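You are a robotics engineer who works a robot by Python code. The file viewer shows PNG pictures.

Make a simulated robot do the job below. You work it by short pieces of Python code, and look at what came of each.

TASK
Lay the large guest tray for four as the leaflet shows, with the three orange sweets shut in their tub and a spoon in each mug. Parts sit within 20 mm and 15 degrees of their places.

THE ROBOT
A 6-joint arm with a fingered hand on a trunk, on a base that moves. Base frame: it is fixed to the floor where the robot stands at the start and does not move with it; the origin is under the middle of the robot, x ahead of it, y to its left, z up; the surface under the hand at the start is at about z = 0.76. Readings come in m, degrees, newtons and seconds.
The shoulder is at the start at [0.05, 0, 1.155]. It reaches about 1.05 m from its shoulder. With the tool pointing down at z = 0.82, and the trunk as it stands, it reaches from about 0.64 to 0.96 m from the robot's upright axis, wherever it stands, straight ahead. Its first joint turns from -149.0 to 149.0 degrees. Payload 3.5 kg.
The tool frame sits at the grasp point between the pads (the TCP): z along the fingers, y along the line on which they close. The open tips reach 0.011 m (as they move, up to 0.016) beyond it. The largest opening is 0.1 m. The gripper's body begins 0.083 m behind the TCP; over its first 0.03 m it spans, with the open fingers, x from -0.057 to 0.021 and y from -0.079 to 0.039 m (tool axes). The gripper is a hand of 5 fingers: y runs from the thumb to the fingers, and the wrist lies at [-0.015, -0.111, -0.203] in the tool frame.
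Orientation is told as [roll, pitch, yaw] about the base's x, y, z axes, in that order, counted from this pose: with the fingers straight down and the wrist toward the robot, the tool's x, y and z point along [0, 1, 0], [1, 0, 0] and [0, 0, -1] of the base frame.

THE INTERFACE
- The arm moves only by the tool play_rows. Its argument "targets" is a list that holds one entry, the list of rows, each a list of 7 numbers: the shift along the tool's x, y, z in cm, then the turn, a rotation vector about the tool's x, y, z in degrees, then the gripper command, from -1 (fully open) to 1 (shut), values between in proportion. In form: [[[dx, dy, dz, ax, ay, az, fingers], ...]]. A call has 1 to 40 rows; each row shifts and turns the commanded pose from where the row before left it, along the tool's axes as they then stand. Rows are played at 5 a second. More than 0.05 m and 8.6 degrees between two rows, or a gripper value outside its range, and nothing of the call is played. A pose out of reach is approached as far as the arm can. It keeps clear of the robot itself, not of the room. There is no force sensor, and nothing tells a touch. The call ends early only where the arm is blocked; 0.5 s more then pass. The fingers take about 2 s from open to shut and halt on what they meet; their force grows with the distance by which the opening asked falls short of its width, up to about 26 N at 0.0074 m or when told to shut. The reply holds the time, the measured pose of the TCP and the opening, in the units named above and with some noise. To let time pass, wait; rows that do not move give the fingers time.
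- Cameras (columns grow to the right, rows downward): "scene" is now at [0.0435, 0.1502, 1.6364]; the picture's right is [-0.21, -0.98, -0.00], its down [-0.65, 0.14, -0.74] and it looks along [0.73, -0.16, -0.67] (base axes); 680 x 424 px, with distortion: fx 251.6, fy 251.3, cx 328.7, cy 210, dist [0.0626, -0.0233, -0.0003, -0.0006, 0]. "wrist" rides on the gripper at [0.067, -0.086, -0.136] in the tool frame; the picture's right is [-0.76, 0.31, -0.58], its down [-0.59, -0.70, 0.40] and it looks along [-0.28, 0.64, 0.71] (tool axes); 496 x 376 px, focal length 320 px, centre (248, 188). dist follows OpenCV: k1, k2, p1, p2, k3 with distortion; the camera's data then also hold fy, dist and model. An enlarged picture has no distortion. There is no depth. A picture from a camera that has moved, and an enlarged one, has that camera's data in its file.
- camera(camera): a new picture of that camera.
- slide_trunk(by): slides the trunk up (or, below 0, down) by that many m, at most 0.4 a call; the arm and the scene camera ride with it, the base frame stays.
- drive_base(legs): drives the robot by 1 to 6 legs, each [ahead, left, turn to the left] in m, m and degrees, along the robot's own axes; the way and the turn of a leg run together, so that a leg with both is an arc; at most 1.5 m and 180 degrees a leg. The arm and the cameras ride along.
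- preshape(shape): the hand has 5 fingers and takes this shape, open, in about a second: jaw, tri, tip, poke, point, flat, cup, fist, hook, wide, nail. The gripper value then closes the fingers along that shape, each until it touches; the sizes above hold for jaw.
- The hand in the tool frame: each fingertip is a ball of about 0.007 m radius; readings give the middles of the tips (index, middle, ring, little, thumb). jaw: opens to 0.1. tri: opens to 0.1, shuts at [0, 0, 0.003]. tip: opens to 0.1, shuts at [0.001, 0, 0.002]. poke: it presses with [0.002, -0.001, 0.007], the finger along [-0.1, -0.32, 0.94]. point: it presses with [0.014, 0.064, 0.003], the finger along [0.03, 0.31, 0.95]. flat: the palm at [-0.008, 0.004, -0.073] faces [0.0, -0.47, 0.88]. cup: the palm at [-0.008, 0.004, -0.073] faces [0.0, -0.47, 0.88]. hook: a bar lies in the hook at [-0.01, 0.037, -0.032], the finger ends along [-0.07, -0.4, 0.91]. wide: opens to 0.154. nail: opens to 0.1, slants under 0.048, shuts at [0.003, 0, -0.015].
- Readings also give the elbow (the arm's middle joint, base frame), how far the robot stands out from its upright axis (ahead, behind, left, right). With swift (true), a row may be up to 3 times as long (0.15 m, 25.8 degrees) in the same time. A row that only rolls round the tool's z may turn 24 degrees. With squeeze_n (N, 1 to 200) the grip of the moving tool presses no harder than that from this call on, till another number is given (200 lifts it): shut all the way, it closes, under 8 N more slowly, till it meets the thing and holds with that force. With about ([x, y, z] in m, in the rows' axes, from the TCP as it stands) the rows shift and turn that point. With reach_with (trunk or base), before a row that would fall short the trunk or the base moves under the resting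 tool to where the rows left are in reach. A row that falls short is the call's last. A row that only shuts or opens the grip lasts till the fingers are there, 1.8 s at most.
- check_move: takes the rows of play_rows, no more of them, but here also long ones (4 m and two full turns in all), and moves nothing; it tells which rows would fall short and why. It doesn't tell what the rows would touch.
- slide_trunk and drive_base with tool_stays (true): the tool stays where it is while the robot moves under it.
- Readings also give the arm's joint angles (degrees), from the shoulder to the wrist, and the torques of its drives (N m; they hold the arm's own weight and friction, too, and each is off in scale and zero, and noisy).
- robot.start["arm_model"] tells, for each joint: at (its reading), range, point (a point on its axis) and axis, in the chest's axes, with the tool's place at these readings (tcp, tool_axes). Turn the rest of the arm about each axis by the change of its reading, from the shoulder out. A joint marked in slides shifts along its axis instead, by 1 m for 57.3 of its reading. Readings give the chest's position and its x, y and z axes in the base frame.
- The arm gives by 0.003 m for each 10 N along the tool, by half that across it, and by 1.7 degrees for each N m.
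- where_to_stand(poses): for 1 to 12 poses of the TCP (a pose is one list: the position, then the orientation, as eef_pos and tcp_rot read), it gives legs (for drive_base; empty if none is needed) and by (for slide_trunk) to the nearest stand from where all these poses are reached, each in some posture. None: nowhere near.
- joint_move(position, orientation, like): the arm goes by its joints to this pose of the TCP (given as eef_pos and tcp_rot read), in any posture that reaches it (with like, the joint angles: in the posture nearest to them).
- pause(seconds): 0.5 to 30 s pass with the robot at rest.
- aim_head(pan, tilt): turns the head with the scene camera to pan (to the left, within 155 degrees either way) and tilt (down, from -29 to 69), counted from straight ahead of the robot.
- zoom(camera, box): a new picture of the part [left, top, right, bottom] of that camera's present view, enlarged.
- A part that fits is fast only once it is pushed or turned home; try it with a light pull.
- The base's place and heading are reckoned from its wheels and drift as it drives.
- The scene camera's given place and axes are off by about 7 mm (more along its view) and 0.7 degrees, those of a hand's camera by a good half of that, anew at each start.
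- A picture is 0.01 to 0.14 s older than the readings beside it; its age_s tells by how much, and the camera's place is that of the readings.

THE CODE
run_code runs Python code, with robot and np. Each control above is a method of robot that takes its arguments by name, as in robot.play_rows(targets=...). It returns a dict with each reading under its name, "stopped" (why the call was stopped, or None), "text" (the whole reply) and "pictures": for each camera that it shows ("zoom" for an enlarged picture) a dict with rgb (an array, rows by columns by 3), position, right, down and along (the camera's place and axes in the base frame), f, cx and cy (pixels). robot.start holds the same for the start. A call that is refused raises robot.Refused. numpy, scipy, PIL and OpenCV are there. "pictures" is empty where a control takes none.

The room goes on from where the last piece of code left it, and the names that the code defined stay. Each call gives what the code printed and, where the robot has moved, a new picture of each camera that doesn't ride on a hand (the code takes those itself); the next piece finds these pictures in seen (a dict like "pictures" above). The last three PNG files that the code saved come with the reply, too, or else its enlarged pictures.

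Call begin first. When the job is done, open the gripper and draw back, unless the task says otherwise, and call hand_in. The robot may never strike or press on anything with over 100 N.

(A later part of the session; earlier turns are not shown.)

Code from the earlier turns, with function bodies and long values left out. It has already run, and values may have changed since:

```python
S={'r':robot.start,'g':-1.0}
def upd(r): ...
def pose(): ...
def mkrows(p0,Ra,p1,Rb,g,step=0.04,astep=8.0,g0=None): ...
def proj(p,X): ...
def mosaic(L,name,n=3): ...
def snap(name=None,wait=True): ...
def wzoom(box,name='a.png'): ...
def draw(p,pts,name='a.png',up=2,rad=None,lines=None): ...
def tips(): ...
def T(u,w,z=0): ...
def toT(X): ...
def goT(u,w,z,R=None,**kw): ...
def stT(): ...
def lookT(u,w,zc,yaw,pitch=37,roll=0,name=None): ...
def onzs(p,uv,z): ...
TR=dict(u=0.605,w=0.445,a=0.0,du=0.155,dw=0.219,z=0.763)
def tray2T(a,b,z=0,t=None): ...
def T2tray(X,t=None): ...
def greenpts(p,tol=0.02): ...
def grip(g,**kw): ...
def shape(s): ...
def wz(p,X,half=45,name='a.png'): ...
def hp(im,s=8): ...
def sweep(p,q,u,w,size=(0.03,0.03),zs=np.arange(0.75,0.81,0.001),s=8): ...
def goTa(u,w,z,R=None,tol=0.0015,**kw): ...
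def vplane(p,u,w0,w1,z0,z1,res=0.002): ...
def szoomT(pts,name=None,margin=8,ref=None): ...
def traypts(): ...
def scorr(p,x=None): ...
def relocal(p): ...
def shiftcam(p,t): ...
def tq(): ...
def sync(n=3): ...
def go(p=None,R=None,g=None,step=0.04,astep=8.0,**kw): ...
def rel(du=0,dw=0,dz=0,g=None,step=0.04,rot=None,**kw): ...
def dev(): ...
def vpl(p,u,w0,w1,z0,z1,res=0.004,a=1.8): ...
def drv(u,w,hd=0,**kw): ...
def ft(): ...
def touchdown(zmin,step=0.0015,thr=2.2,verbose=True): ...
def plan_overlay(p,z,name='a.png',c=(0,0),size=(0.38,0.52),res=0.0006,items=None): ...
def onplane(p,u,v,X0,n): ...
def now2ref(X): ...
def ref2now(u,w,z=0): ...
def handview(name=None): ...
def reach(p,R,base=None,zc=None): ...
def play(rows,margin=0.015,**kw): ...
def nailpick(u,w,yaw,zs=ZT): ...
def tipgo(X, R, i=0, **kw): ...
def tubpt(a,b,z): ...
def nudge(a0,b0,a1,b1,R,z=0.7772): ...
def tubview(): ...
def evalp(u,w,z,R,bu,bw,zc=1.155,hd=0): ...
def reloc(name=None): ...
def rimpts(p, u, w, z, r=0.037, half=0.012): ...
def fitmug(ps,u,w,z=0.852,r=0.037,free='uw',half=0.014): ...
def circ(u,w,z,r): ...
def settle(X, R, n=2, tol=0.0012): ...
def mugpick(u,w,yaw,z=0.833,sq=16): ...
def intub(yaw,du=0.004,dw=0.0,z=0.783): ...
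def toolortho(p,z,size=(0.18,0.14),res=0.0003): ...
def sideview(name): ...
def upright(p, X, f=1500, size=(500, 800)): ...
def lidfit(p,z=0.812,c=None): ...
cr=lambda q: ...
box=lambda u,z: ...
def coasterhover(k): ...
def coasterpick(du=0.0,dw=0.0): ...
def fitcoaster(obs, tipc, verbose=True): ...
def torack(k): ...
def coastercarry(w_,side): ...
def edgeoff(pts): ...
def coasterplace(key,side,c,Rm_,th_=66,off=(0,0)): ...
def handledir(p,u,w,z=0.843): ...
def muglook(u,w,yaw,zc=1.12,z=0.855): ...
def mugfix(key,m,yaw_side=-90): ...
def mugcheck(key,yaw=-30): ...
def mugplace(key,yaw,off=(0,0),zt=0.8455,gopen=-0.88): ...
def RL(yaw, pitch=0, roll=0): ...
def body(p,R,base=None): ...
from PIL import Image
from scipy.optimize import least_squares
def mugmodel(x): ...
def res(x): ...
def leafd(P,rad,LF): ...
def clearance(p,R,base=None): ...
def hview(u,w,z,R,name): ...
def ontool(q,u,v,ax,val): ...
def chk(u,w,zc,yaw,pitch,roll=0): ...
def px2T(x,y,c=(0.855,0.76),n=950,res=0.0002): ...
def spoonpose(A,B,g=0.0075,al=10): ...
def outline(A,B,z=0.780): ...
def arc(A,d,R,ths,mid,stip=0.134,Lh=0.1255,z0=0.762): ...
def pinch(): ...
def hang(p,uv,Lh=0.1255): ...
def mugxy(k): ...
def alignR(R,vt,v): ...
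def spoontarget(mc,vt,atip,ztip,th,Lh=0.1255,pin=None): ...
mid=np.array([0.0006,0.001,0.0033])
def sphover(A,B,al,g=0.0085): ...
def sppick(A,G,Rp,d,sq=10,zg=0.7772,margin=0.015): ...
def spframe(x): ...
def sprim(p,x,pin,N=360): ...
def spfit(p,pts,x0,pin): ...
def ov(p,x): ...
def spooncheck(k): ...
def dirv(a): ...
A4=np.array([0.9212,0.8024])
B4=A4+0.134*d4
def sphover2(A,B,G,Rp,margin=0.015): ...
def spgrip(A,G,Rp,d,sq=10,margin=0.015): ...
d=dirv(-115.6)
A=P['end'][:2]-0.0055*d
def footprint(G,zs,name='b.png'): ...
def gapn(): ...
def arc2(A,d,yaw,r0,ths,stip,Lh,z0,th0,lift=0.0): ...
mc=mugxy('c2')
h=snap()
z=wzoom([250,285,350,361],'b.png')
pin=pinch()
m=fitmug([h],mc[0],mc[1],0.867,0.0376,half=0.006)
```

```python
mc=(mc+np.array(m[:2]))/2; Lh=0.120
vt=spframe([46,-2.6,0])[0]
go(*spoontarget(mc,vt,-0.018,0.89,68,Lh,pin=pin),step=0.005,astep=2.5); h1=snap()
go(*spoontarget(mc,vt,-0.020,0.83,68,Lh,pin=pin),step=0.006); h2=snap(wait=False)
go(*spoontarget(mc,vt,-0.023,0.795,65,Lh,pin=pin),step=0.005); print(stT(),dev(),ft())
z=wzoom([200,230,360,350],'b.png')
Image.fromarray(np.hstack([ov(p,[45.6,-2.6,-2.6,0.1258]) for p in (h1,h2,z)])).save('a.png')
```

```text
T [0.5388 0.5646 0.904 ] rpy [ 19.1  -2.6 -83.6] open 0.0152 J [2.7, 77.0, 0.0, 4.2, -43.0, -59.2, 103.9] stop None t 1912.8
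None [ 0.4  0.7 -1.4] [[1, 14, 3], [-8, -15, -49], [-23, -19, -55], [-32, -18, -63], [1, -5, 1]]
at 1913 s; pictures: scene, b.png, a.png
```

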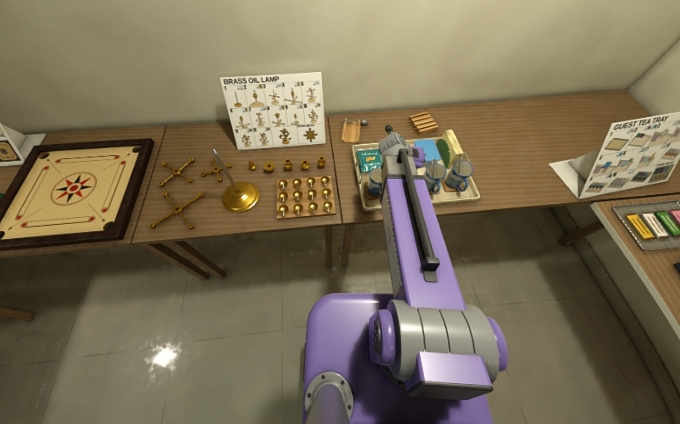

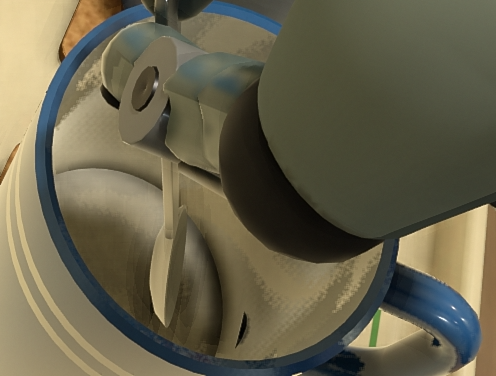

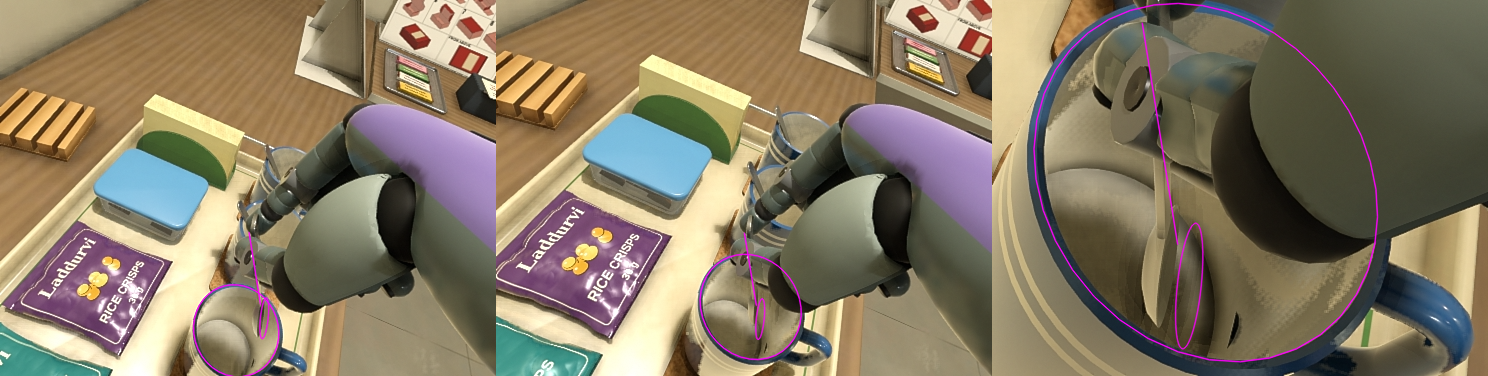

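```python
pin=pinch()
x=spfit(z,[(167,328),(178,295),(184,255),(186,220),(184,205),(166,295),(169,255)],[49,-1,-2,0.1255],pin)
vt=spframe([x[0]+0.7,np.clip(x[1],-3,0),0])[0]
go(*spoontarget(mc,vt,-0.029,0.785,60,Lh,pin=pin),step=0.004,astep=2.5)
go(*spoontarget(mc,vt,-0.030,0.780,58,Lh,pin=pin),step=0.002,astep=1.5)
h1=snap(wait=False); print(stT(),dev(),ft())
play([[0,0,0,0,0.001,0,float(g)] for g in np.linspace(0.85,0.55,8)]); upd(robot.pause(seconds=0.5)); print(ft(),S['r']['opening'])
h2=snap(wait=False)
rel(dz=0.03,step=0.005); rel(dz=0.05,step=0.02); h3=snap(); mosaic([h1,h2,h3],'c.png',3)
goT(mc[0]+0.07,mc[1],1.01,RL(-50,10,10),squeeze_n=200)
z,_=spooncheck('c2')
```

```text
[49.754  -0.8999 -5.2549  0.1249] [ 0.9  0.3  0.1  0.1  1.1  0.7  0.5 -0.6]
T [0.5471 0.5646 0.8837] rpy [  7.6  -0.9 -83.6] open 0.0151 J [2.5, 77.4, 0.0, 6.9, -39.4, -68.5, 95.7] stop None t 1915.3
None [1.5 0.4 0.3] [[1, 14, 3], [-8, -15, -49], [-23, -19, -55], [-32, -18, -63], [1, -6, 1]]
[[0, 18, 3], [-10, -13, -34], [-24, -16, -41], [-34, -17, -48], [-1, -19, 2]] 0.0277
mug [0.5149 0.5555 0.867  0.0376] [85] med 0.00026
c2 mug off [ 0.0022 -0.0027]
at 1925 s; pictures: scene, c.png, b.png, a.png
```

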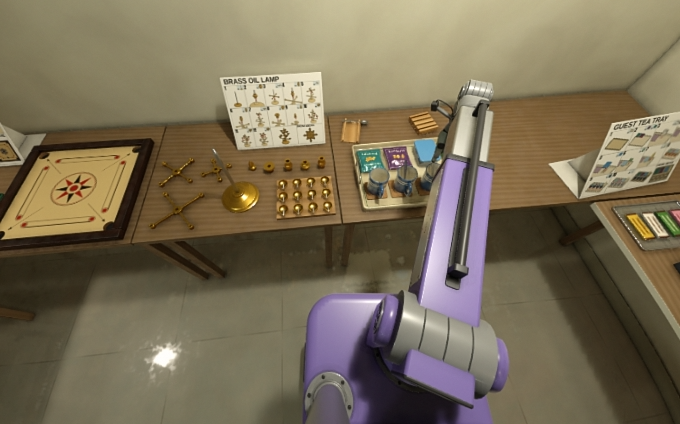

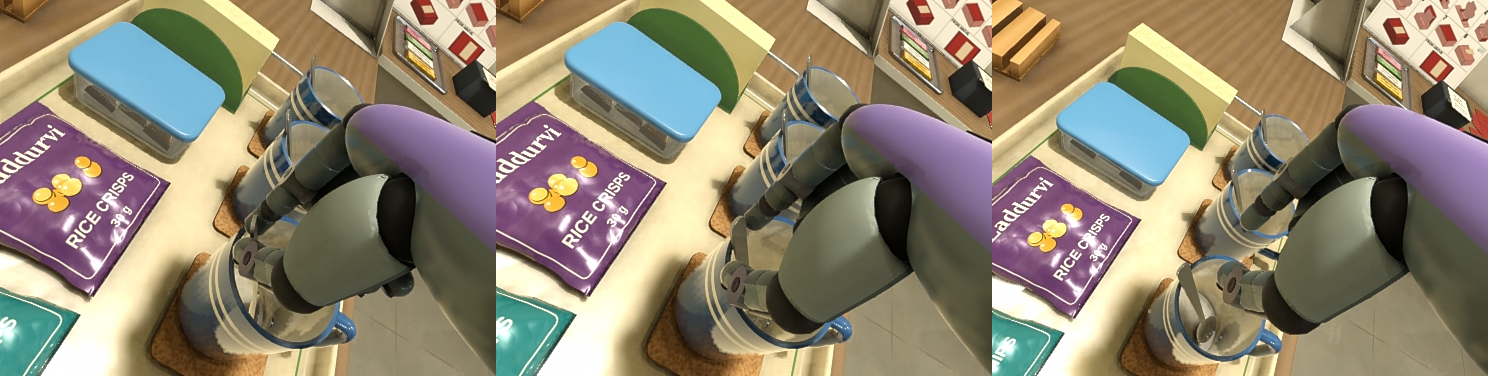

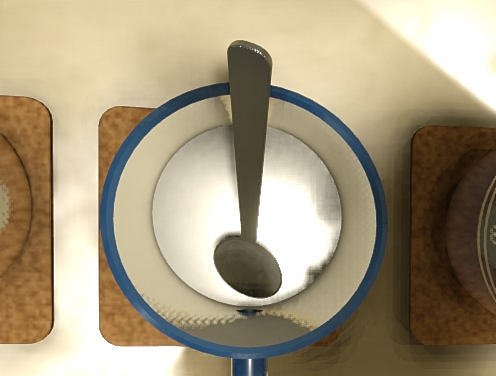

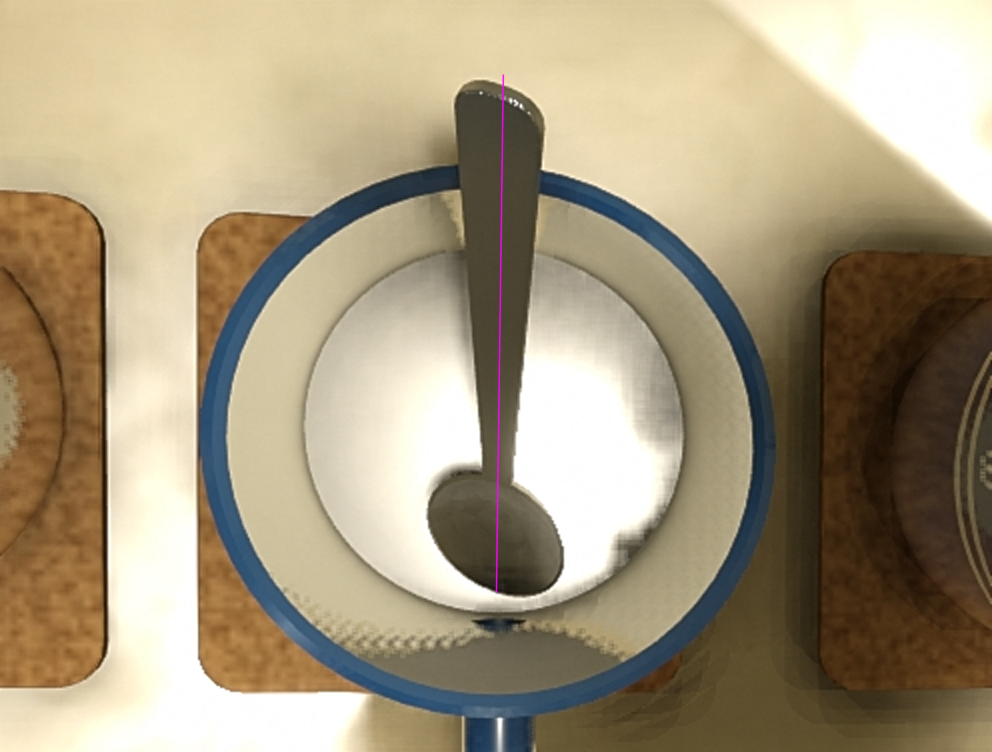

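```python
SP4=[T2tray(a,dict(u=0.5903,w=0.5076,a=5.7624)) for a in (A4,B4)]
goT(0.54,0.33,1.05,RL(-20,10,0))
r=drv(0.02,0.74,0)
goT(0.68,0.30,1.05,RL(0,0,0))
q=reloc('z.png')
goT(0.76,0.62,1.0,RL(-25,20,0))
V1=lookT(0.88,0.765,1.01,-30,37)
A,B=[tray2T(*a)[:2] for a in SP4]
V1z=wzoom([60,20,300,202],'b.png')
draw(V1z,None,'a.png',2,lines=[outline(A,B,0.778)]); print(A,B)
```

```text
base T [0.0206 0.7457] 0.0 None
{'u': 0.5939, 'w': 0.5108, 'a': 6.0954, 'du': 0.1539, 'dw': 0.2191, 'z': 0.7681} far/near/left/right [101 922 249   7] med 0.00074
[0.9231 0.8075] [0.9071 0.6745]
at 1936 s; pictures: scene, z.png, b.png, a.png
```

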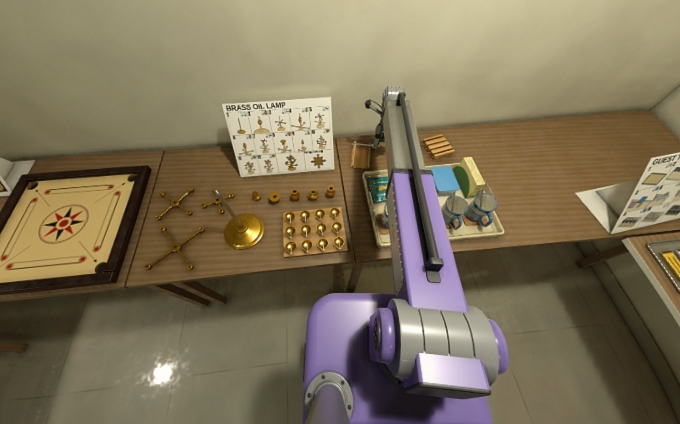

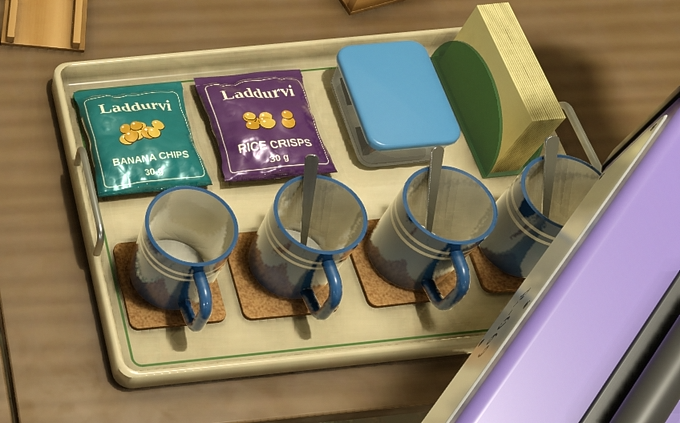

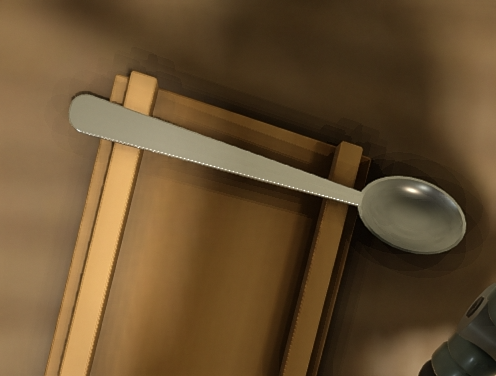

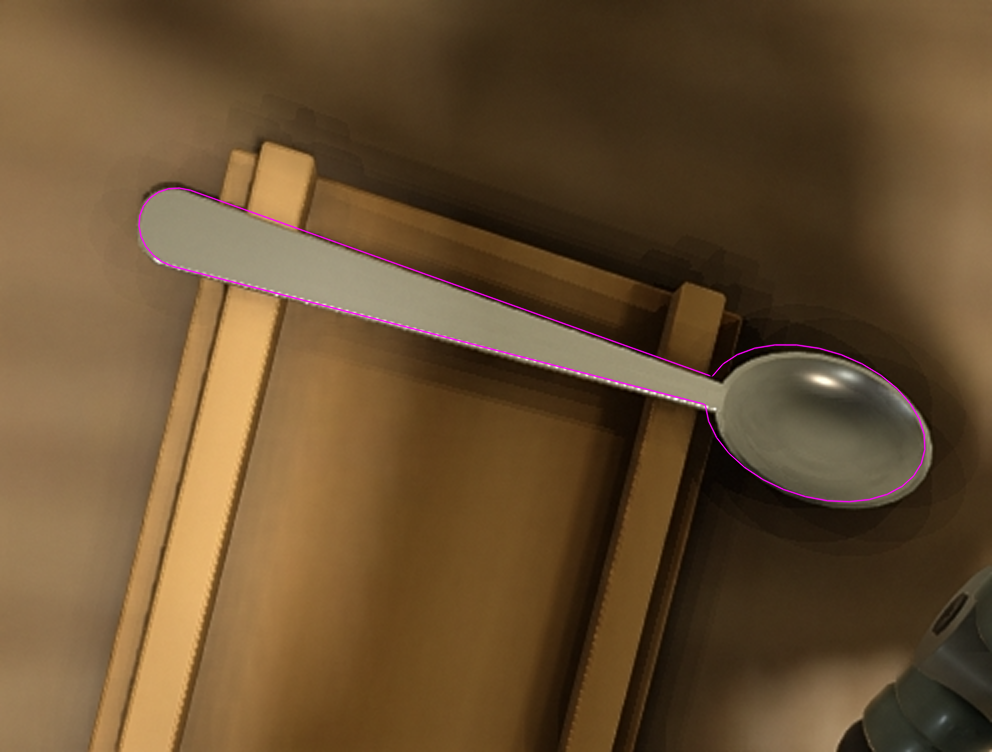

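```python
d=(B-A)/np.linalg.norm(B-A); yaw=np.degrees(np.arctan2(d[1],d[0]))+90; G=A+0.035*d
for al in (0,5): print(al,[(reach(T(*G,z),RL(yaw,0,-al)),clearance(T(*G,z),RL(yaw,0,-al))) for z in (0.78,0.84,0.88)])
Rp=RL(yaw,0,0); grip(0.3); grip(0.6)
tipgo([G[0]-0.02,G[1]-0.03,0.88],Rp,step=0.03); tipgo([*G,0.84],Rp,step=0.02); tipgo([*G,0.80],Rp,step=0.012); upd(robot.pause(seconds=0.5))
footprint(G,(0.7785,0.7765)); print(clearance(*pose()))
H=snap('a.png')
```

```text
0 [((0.772, 36.5), (0.037, 0.013)), ((0.757, 40.8), (0.06, 0.013)), ((0.749, 43.7), (0.077, 0.013))]
5 [((0.775, 38.0), (0.025, 0.012)), ((0.759, 42.2), (0.049, 0.012)), ((0.752, 45.0), (0.067, 0.012))]
[[0.9354 0.7709 0.7982]
 [0.8999 0.7754 0.7985]] [-0.2  0.9 -2.3]
(0.044, 0.014)
at 1944 s; pictures: scene, c.png, b.png, a.png
```

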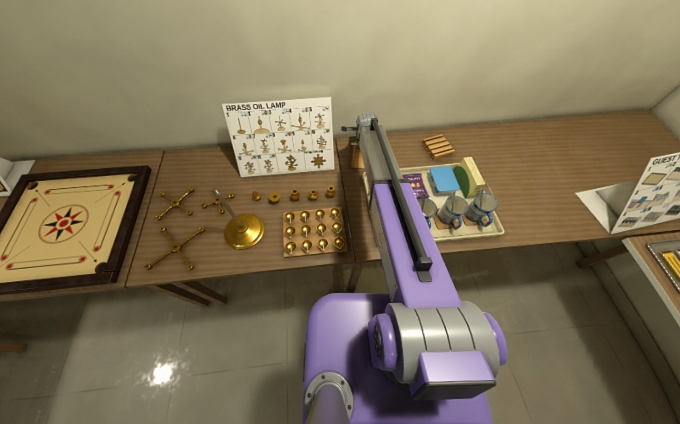

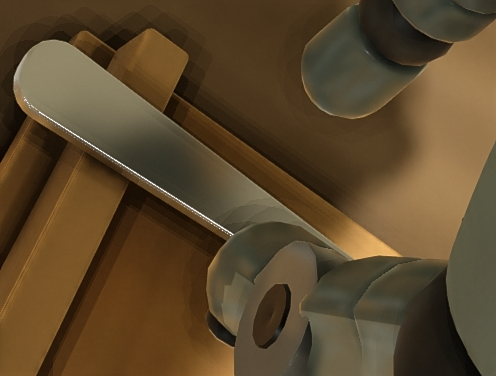

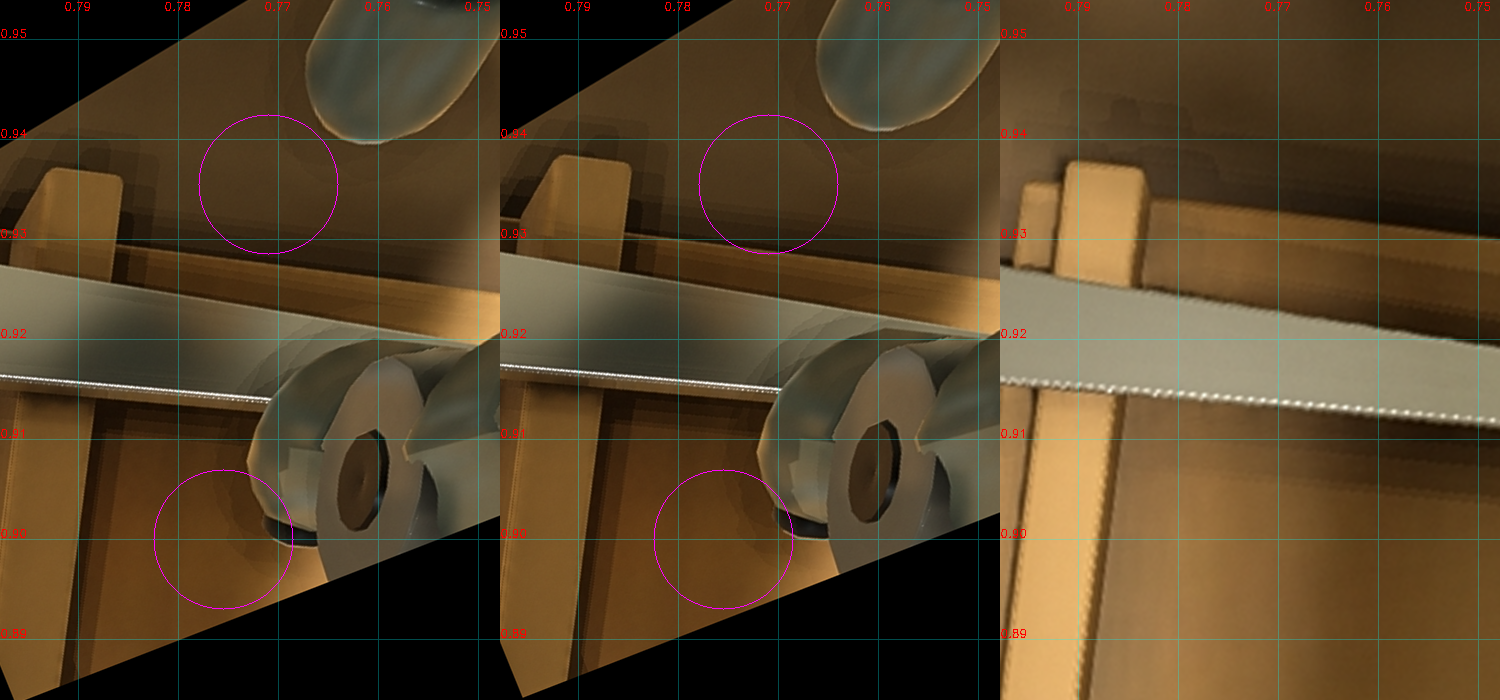

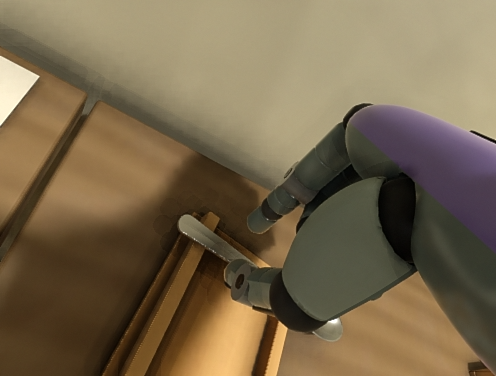

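```python
rel(dz=-0.012,step=0.004); zt=toT(S['c'][0])[2]-0.0101
hit=touchdown(zt,step=0.0025,thr=2.5); upd(robot.pause(seconds=0.5)); print(hit,toT(tips()[[0,4]]),dev())
h=snap(); a=wz(h,T(*G,0.778),60,'c.png')
if not hit:
    grip(1,squeeze_n=8); h=snap(); b=wz(h,T(*G,0.778),60,'c.png'); print(ft(),gapn()); mosaic([a,b],'b.png',2)
    if gapn()>0.003:
        rel(dz=0.006,step=0.002); rel(dz=0.009,step=0.003); h1=snap(); print(ft(),gapn()); mosaic([h,h1],'a.png',2)
```

```text
z 0.7888 dev [ 1.9 -0.  -2.1] dT2 1.7 dT6 -0.04
z 0.7863 dev [ 0.  -0.7 -1.1] dT2 1.2 dT6 -0.09
z 0.7838 dev [ 0.7  0.  -0.3] dT2 1.5 dT6 -0.01
z 0.7813 dev [0.2 0.1 0. ] dT2 1.0 dT6 -0.06
False [[0.9358 0.7702 0.7787]
 [0.9003 0.7747 0.779 ]] [0.3 0.2 0.2]
[[1, 12, 4], [-8, -14, -41], [-24, -20, -52], [-32, -18, -61], [1, -7, 2]] 0.0053
[[1, 14, 3], [-8, -15, -49], [-23, -19, -55], [-32, -17, -62], [1, -7, 2]] 0.0069
at 1954 s; pictures: scene, c.png, b.png, a.png
```

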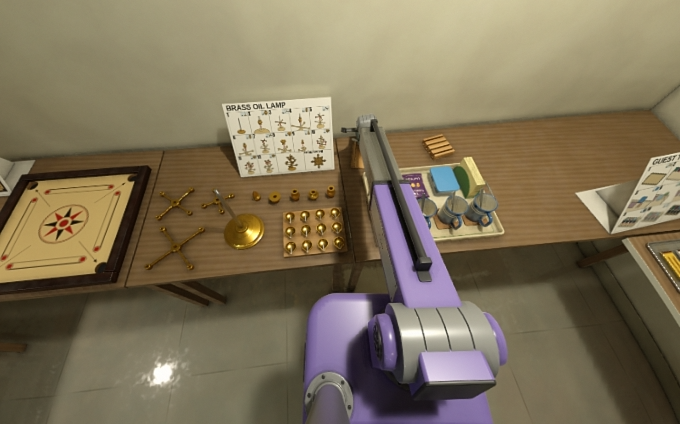

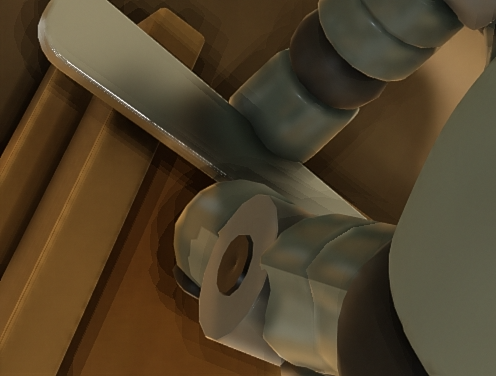

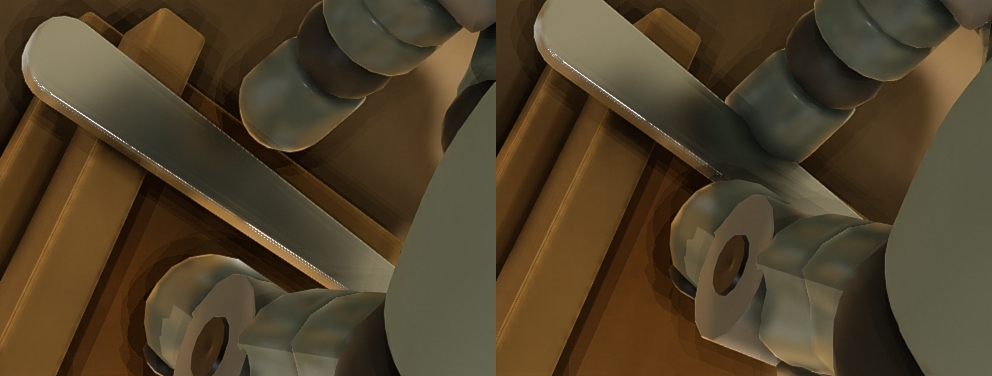

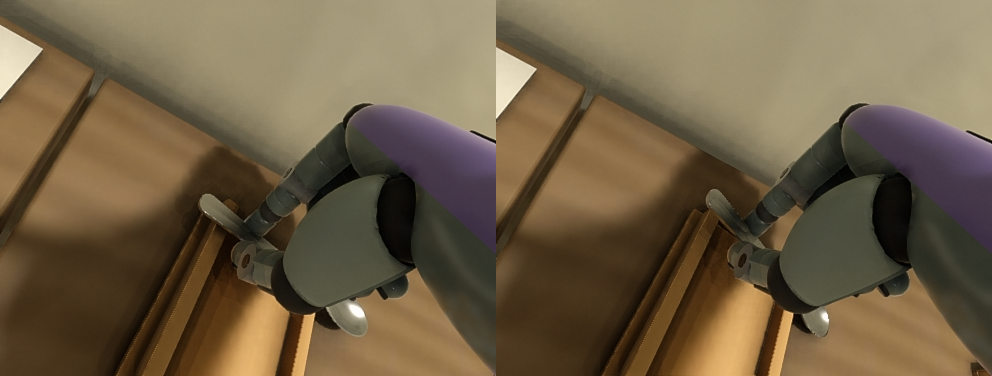

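```python
Lh=0.099
arc(A,d,Rp,np.arange(20,41,2.5),mid,stip=0.132,Lh=Lh,z0=0.7625); h1=snap(wait=False); print(ft(),gapn())
arc2(A,d,yaw,0,np.arange(42.5,68,2.5),0.132,Lh,0.7625,40,lift=0.008); print(ft(),gapn())
rel(dz=0.04,step=0.008); print(ft(),gapn())
h=snap(wait=False); mosaic([h1,h],'a.png',2); print(stT())
```

```text
[[0, 12, 4], [-8, -15, -49], [-23, -19, -55], [-32, -17, -62], [1, -8, 3]] 0.0058
[[0, 12, 4], [-8, -15, -49], [-23, -19, -55], [-32, -17, -62], [0, -8, 3]] 0.0056
[[0, 12, 4], [-8, -15, -49], [-23, -19, -55], [-32, -17, -62], [1, -8, 3]] 0.0061
T [0.9111 0.7126 0.9054] rpy [27.3 -0.  -7.1] open 0.0133 J [9.6, 79.7, 0.0, 14.9, 33.6, -45.5, -9.9] stop None t 1960.6
None
at 1961 s; pictures: scene, a.png
```

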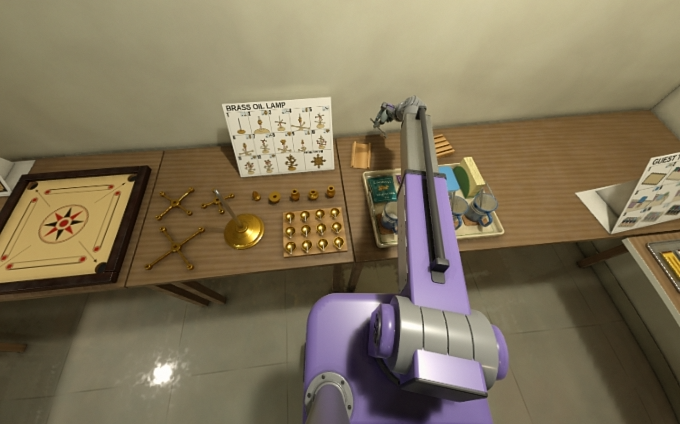

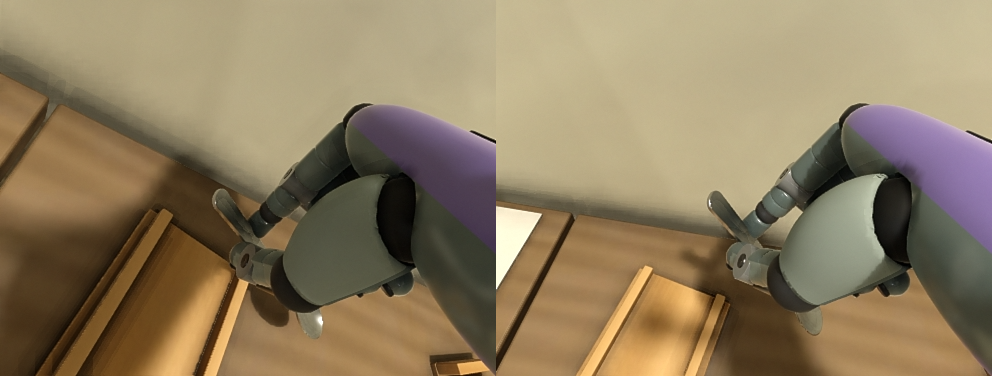

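```python
rel(du=-0.04,dz=0.12,step=0.015)
goT(0.79,0.45,1.04,RL(-45,0,0),step=0.018,astep=4); h1=snap()
r=drv(-0.15,0.64,0); print(gapn())
q=reloc('z.png')
mc=mugxy('c1')
goT(mc[0]+0.035,mc[1],1.01,RL(TR['a']-90,0,15),step=0.015,astep=4)
h=snap(); draw(h,None,'a.png',2,lines=[circ(*mc,0.867,0.0376)]); z=wzoom([240,280,340,356],'b.png'); print(stT(),ft())
```

```text
base T [-0.1509  0.6369] 0.6000000000000014 None
0.0061
{'u': 0.5944, 'w': 0.5142, 'a': 6.3205, 'du': 0.1539, 'dw': 0.2191, 'z': 0.7681} far/near/left/right [108  93 369   0] med 0.00059
T [0.5408 0.6747 1.0102] rpy [ 14.7   0.  -83.5] open 0.0133 J [-13.6, 89.1, 0.0, 5.7, -39.0, -82.2, 105.4] stop None t 1975.5
None [[0, 12, 4], [-8, -15, -49], [-23, -19, -55], [-32, -17, -62], [0, -8, 4]]
at 1976 s; pictures: scene, z.png, a.png, b.png
```

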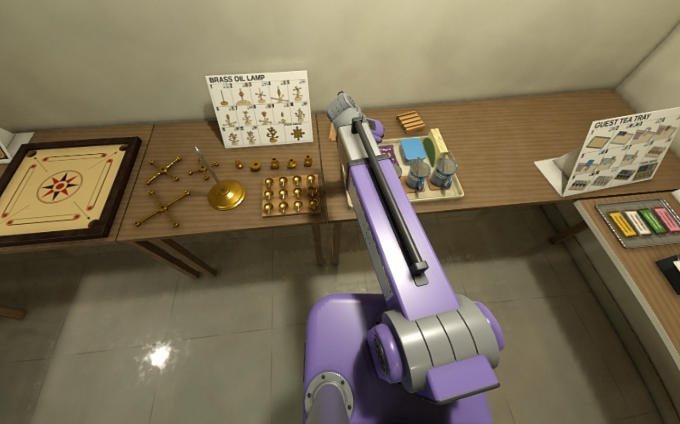

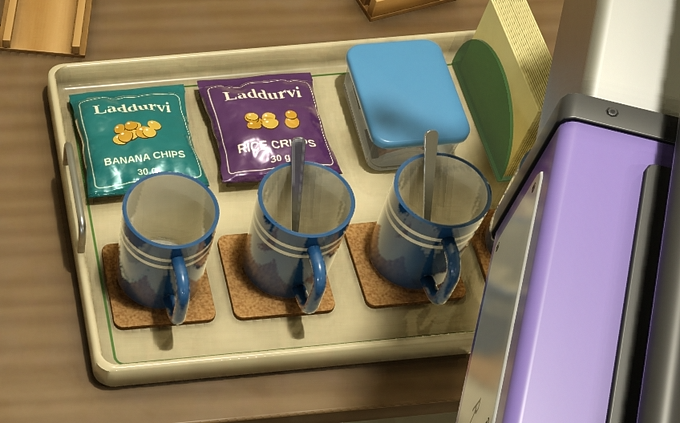

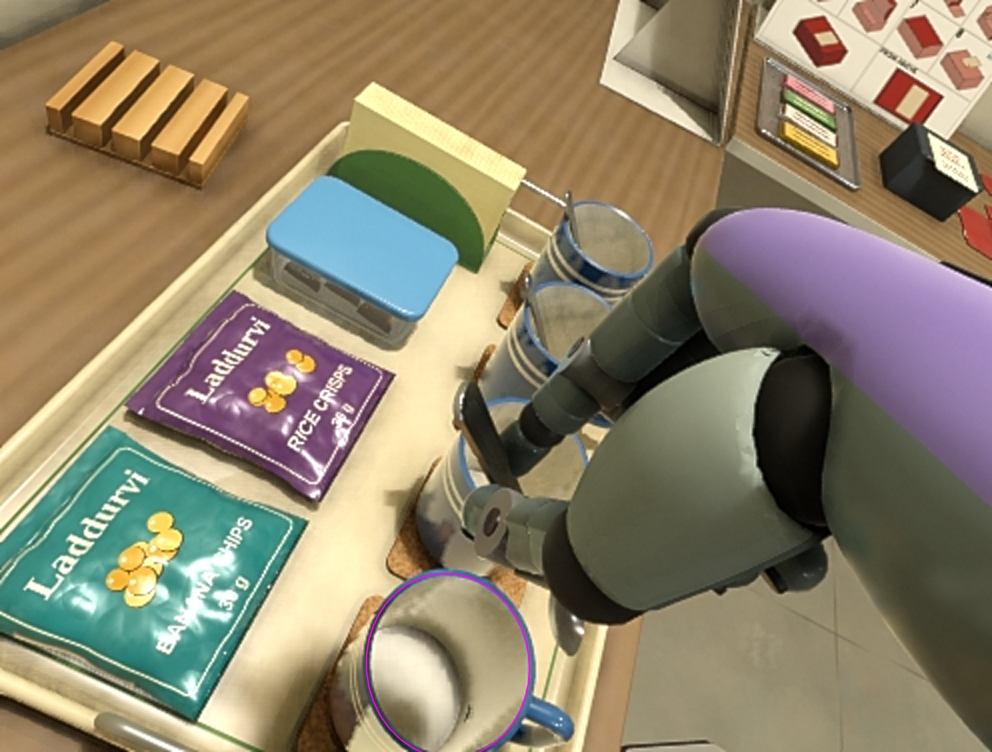

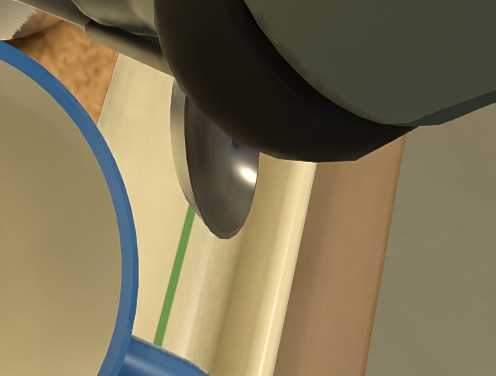

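```python
def spfit(p,pts,x0,pin,L0=None):
    pts=np.array(pts,float); L0=x0[3]
    f=lambda x:np.r_[np.linalg.norm(proj(p,sprim(p,x,pin,2000))[None]-pts[:,None],axis=2).min(1),(x[3]-L0)/0.001]
    s=least_squares(f,x0,x_scale=[1,1,3,0.001],diff_step=None,jac='3-point'); print(s.x,np.round(s.fun,1))
    d,n=spframe(s.x); draw(p,None,'a.png',1,lines=[sprim(p,s.x,pin),[p['tp']+p['tR']@pin,p['tp']+p['tR']@(pin+(L0-0.042)*d)]]); return s.x
pin=pinch(); print(pin)
x=spfit(z,[(226,239),(205,224),(192,190),(186,145),(186,105),(245,222),(256,190),(259,160)],[33,-1,1,0.104],pin)
m=fitmug([h],mc[0],mc[1],0.867,0.0376,half=0.006); print(mc)
dd,n=spframe(x); draw(h,None,'b.png',2,lines=[sprim(h,x,pin),[h['tp']+h['tR']@(pin-0.035*dd),h['tp']+h['tR']@(pin+0.06*dd)]]);
```

```text
[0.0003 0.0019 0.0036]
[34.9607  2.4672 -0.5622  0.1054] [0.1 0.9 0.4 0.8 1.2 0.6 0.3 0.3 1.4]
mug [0.504  0.6741 0.867  0.0376] [60] med 0.00022
[0.5047 0.6736]
at 1976 s; pictures: a.png, b.png
```

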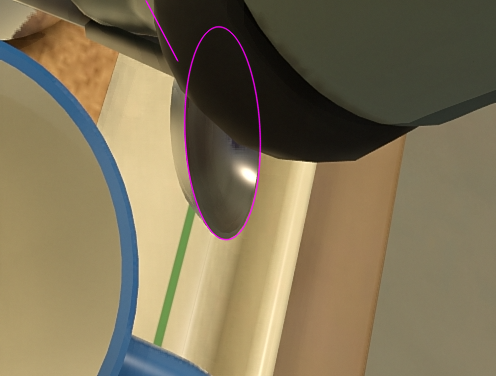

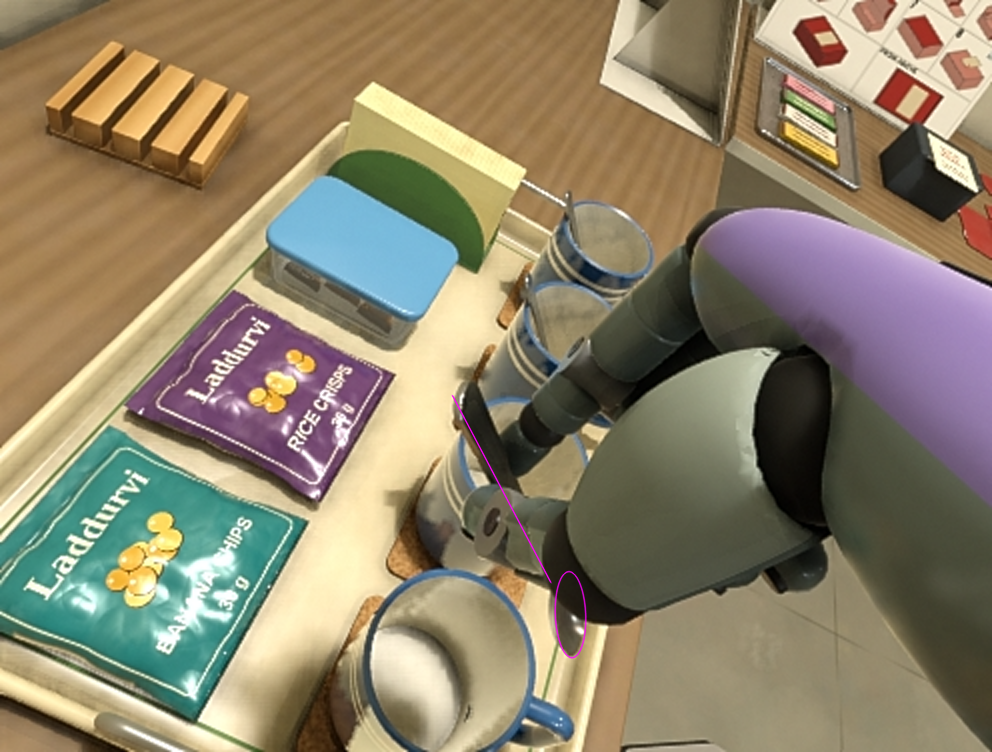

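```python
mc=(mc+np.array(m[:2]))/2; Lh=0.100
vt=spframe([35.5,0.5,0])[0]
go(*spoontarget(mc,vt,-0.016,0.90,66,Lh,pin=pin),step=0.005,astep=2.5); h1=snap()
go(*spoontarget(mc,vt,-0.018,0.83,66,Lh,pin=pin),step=0.006); h2=snap(wait=False)
go(*spoontarget(mc,vt,-0.022,0.797,65,Lh,pin=pin),step=0.005); print(stT(),dev(),ft(),tq()[1])
z=wzoom([200,230,360,350],'b.png')
Image.fromarray(np.hstack([ov(p,x) for p in (h1,h2,z)])).save('a.png')
```

```text
T [0.5214 0.6769 0.8897] rpy [ 29.8   0.3 -83.6] open 0.0133 J [-14.9, 73.6, 0.0, 3.3, -48.0, -61.1, 128.7] stop None t 1982.3
None [-0.9 -0.7 -0.9] [[0, 12, 4], [-8, -15, -49], [-23, -19, -55], [-32, -17, -62], [0, -8, 4]] 12.15
at 1982 s; pictures: scene, b.png, a.png
```

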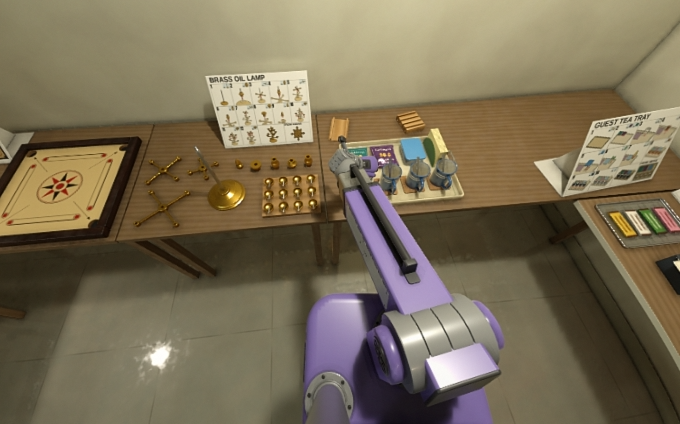

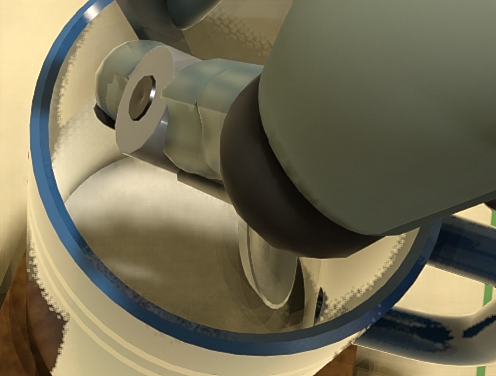

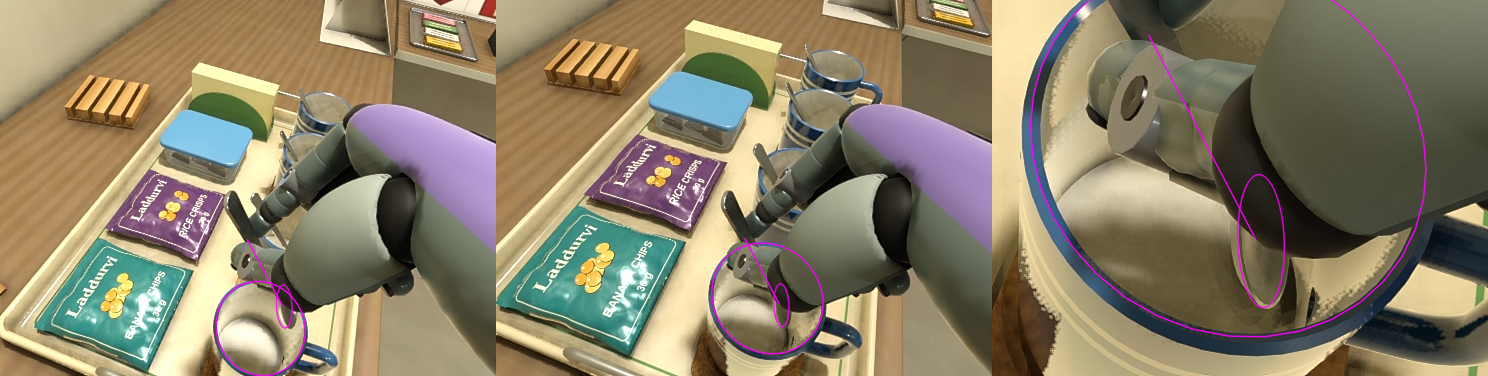

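```python
go(*spoontarget(mc,vt,-0.029,0.786,62,Lh,pin=pin),step=0.003,astep=2)
go(*spoontarget(mc,vt,-0.030,0.780,61,Lh,pin=pin),step=0.002,astep=1.5)
h1=snap(wait=False); print(stT(),dev(),ft(),tq()[1])
play([[0,0,0,0,0.001,0,float(g)] for g in np.linspace(0.88,0.63,8)]); upd(robot.pause(seconds=0.5)); print(ft(),S['r']['opening'])
h2=snap(wait=False)
rel(du=-0.006,dz=0.03,step=0.004); rel(dz=0.05,step=0.02); h3=snap(); mosaic([h1,h2,h3],'c.png',3)
goT(mc[0]+0.07,mc[1],1.01,RL(-50,10,10),squeeze_n=200)
z,_=spooncheck('c1')
```

```text
T [0.5213 0.6774 0.8697] rpy [ 25.6   0.5 -83.7] open 0.0133 J [-14.6, 72.8, 0.0, 4.1, -45.9, -62.9, 125.6] stop None t 1984.9
None [ 0.5 -0.1 -0.9] [[0, 12, 4], [-8, -15, -49], [-23, -19, -55], [-32, -17, -62], [1, -8, 3]] 12.18
[[0, 17, 3], [-9, -12, -33], [-24, -16, -42], [-34, -18, -50], [0, -17, 3]] 0.0195
mug [0.5054 0.6734 0.867  0.0376] [79] med 0.00021
c1 mug off [ 0.0027 -0.001 ]
at 1995 s; pictures: scene, c.png, b.png, a.png
```

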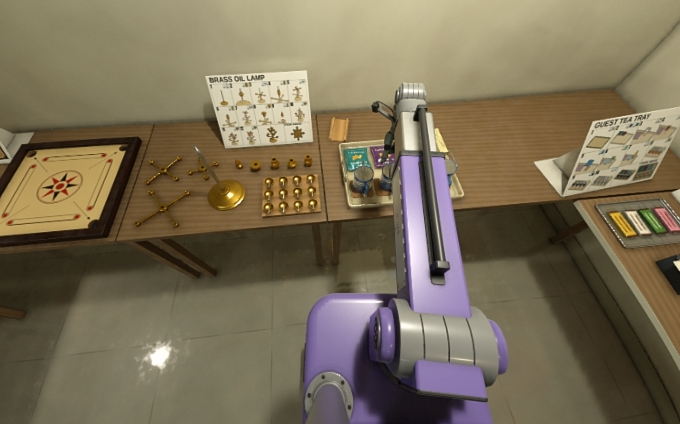

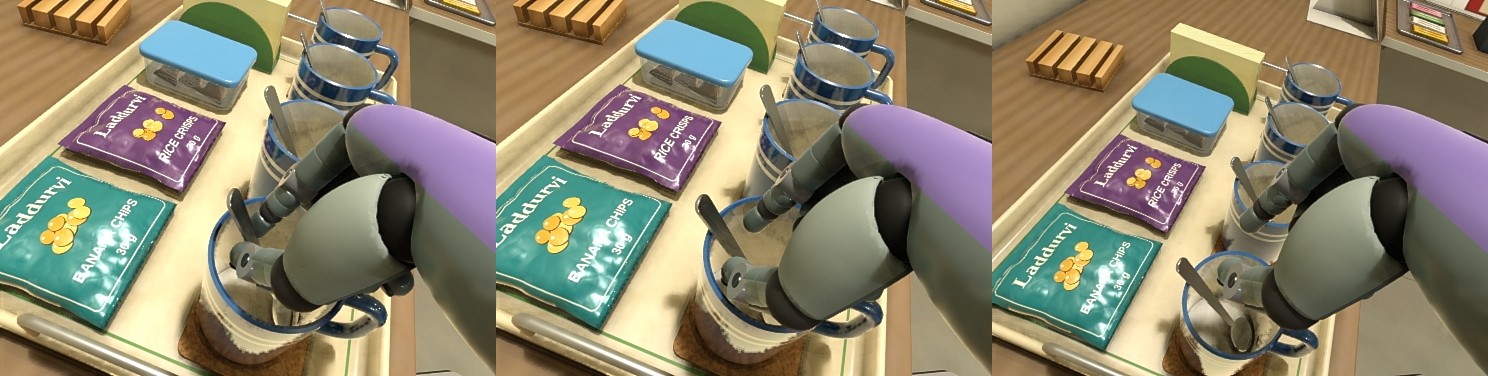

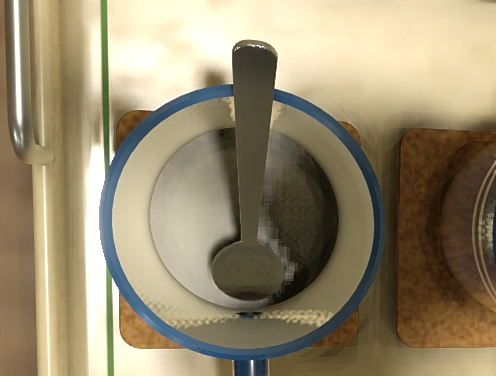

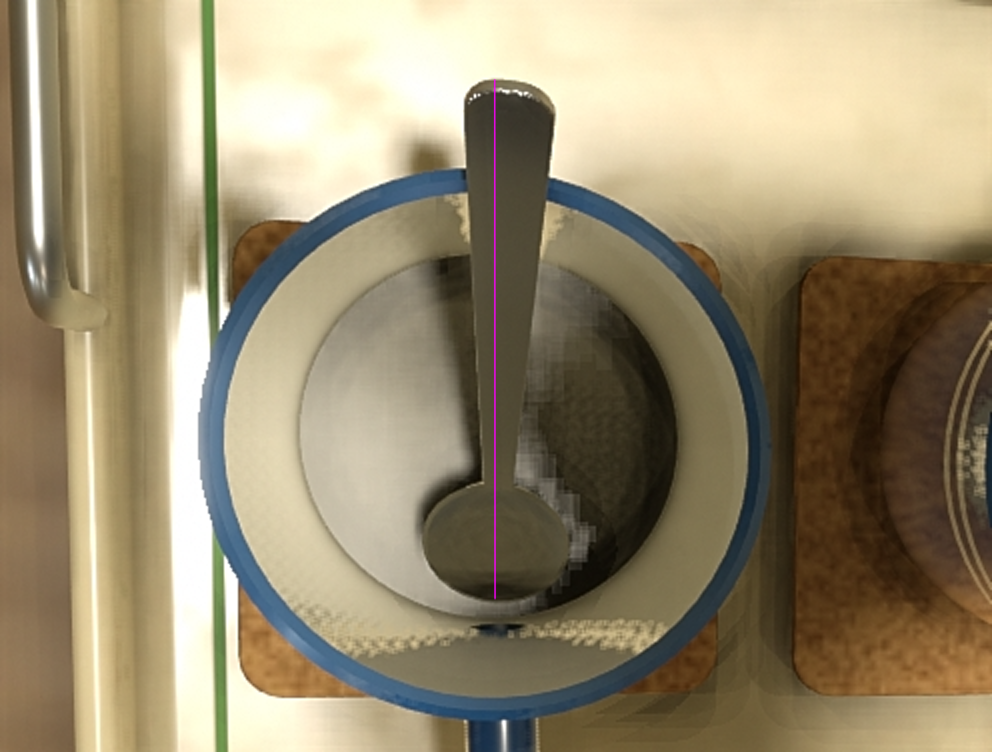

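```python
z2,i2=spooncheck('c2'); z3,i3=spooncheck('c3'); z4,i4=spooncheck('c4')
Image.fromarray(np.hstack([i2[:,150:850],i3[:,150:850],i4[:,150:850]])).save('a.png')
```

```text
mug [0.5162 0.5614 0.867  0.0376] [85] med 0.00025
c2 mug off [ 0.0012 -0.0013]
mug [0.5266 0.4477 0.867  0.0376] [81] med 0.00035
c3 mug off [-0.0011 -0.0039]
mug [0.5388 0.3409 0.867  0.0376] [85] med 0.00054
c4 mug off [-0.0007  0.0008]
at 2000 s; pictures: scene, b.png
```

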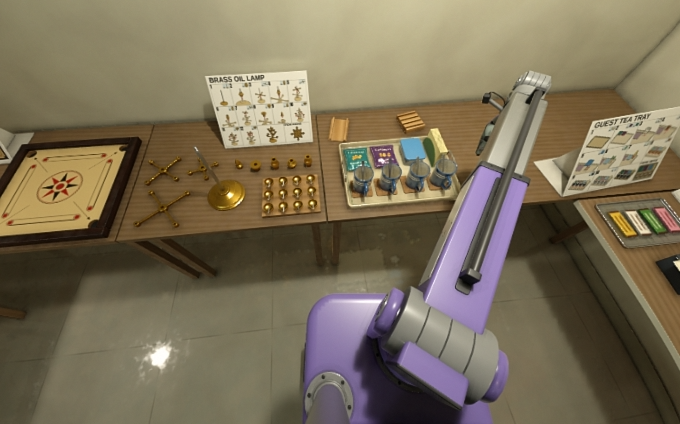

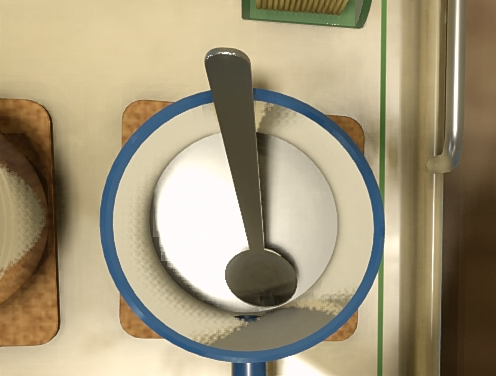

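```python
print(i2.shape,i3.shape,i4.shape)
Image.fromarray(np.hstack([i[:,150:850] for i in (i2,i3,i4)])).resize((1575,564),Image.LANCZOS).save('sp.png')
```

```text
(752, 992, 3) (752, 992, 3) (752, 992, 3)
at 2000 s; pictures: sp.png
```

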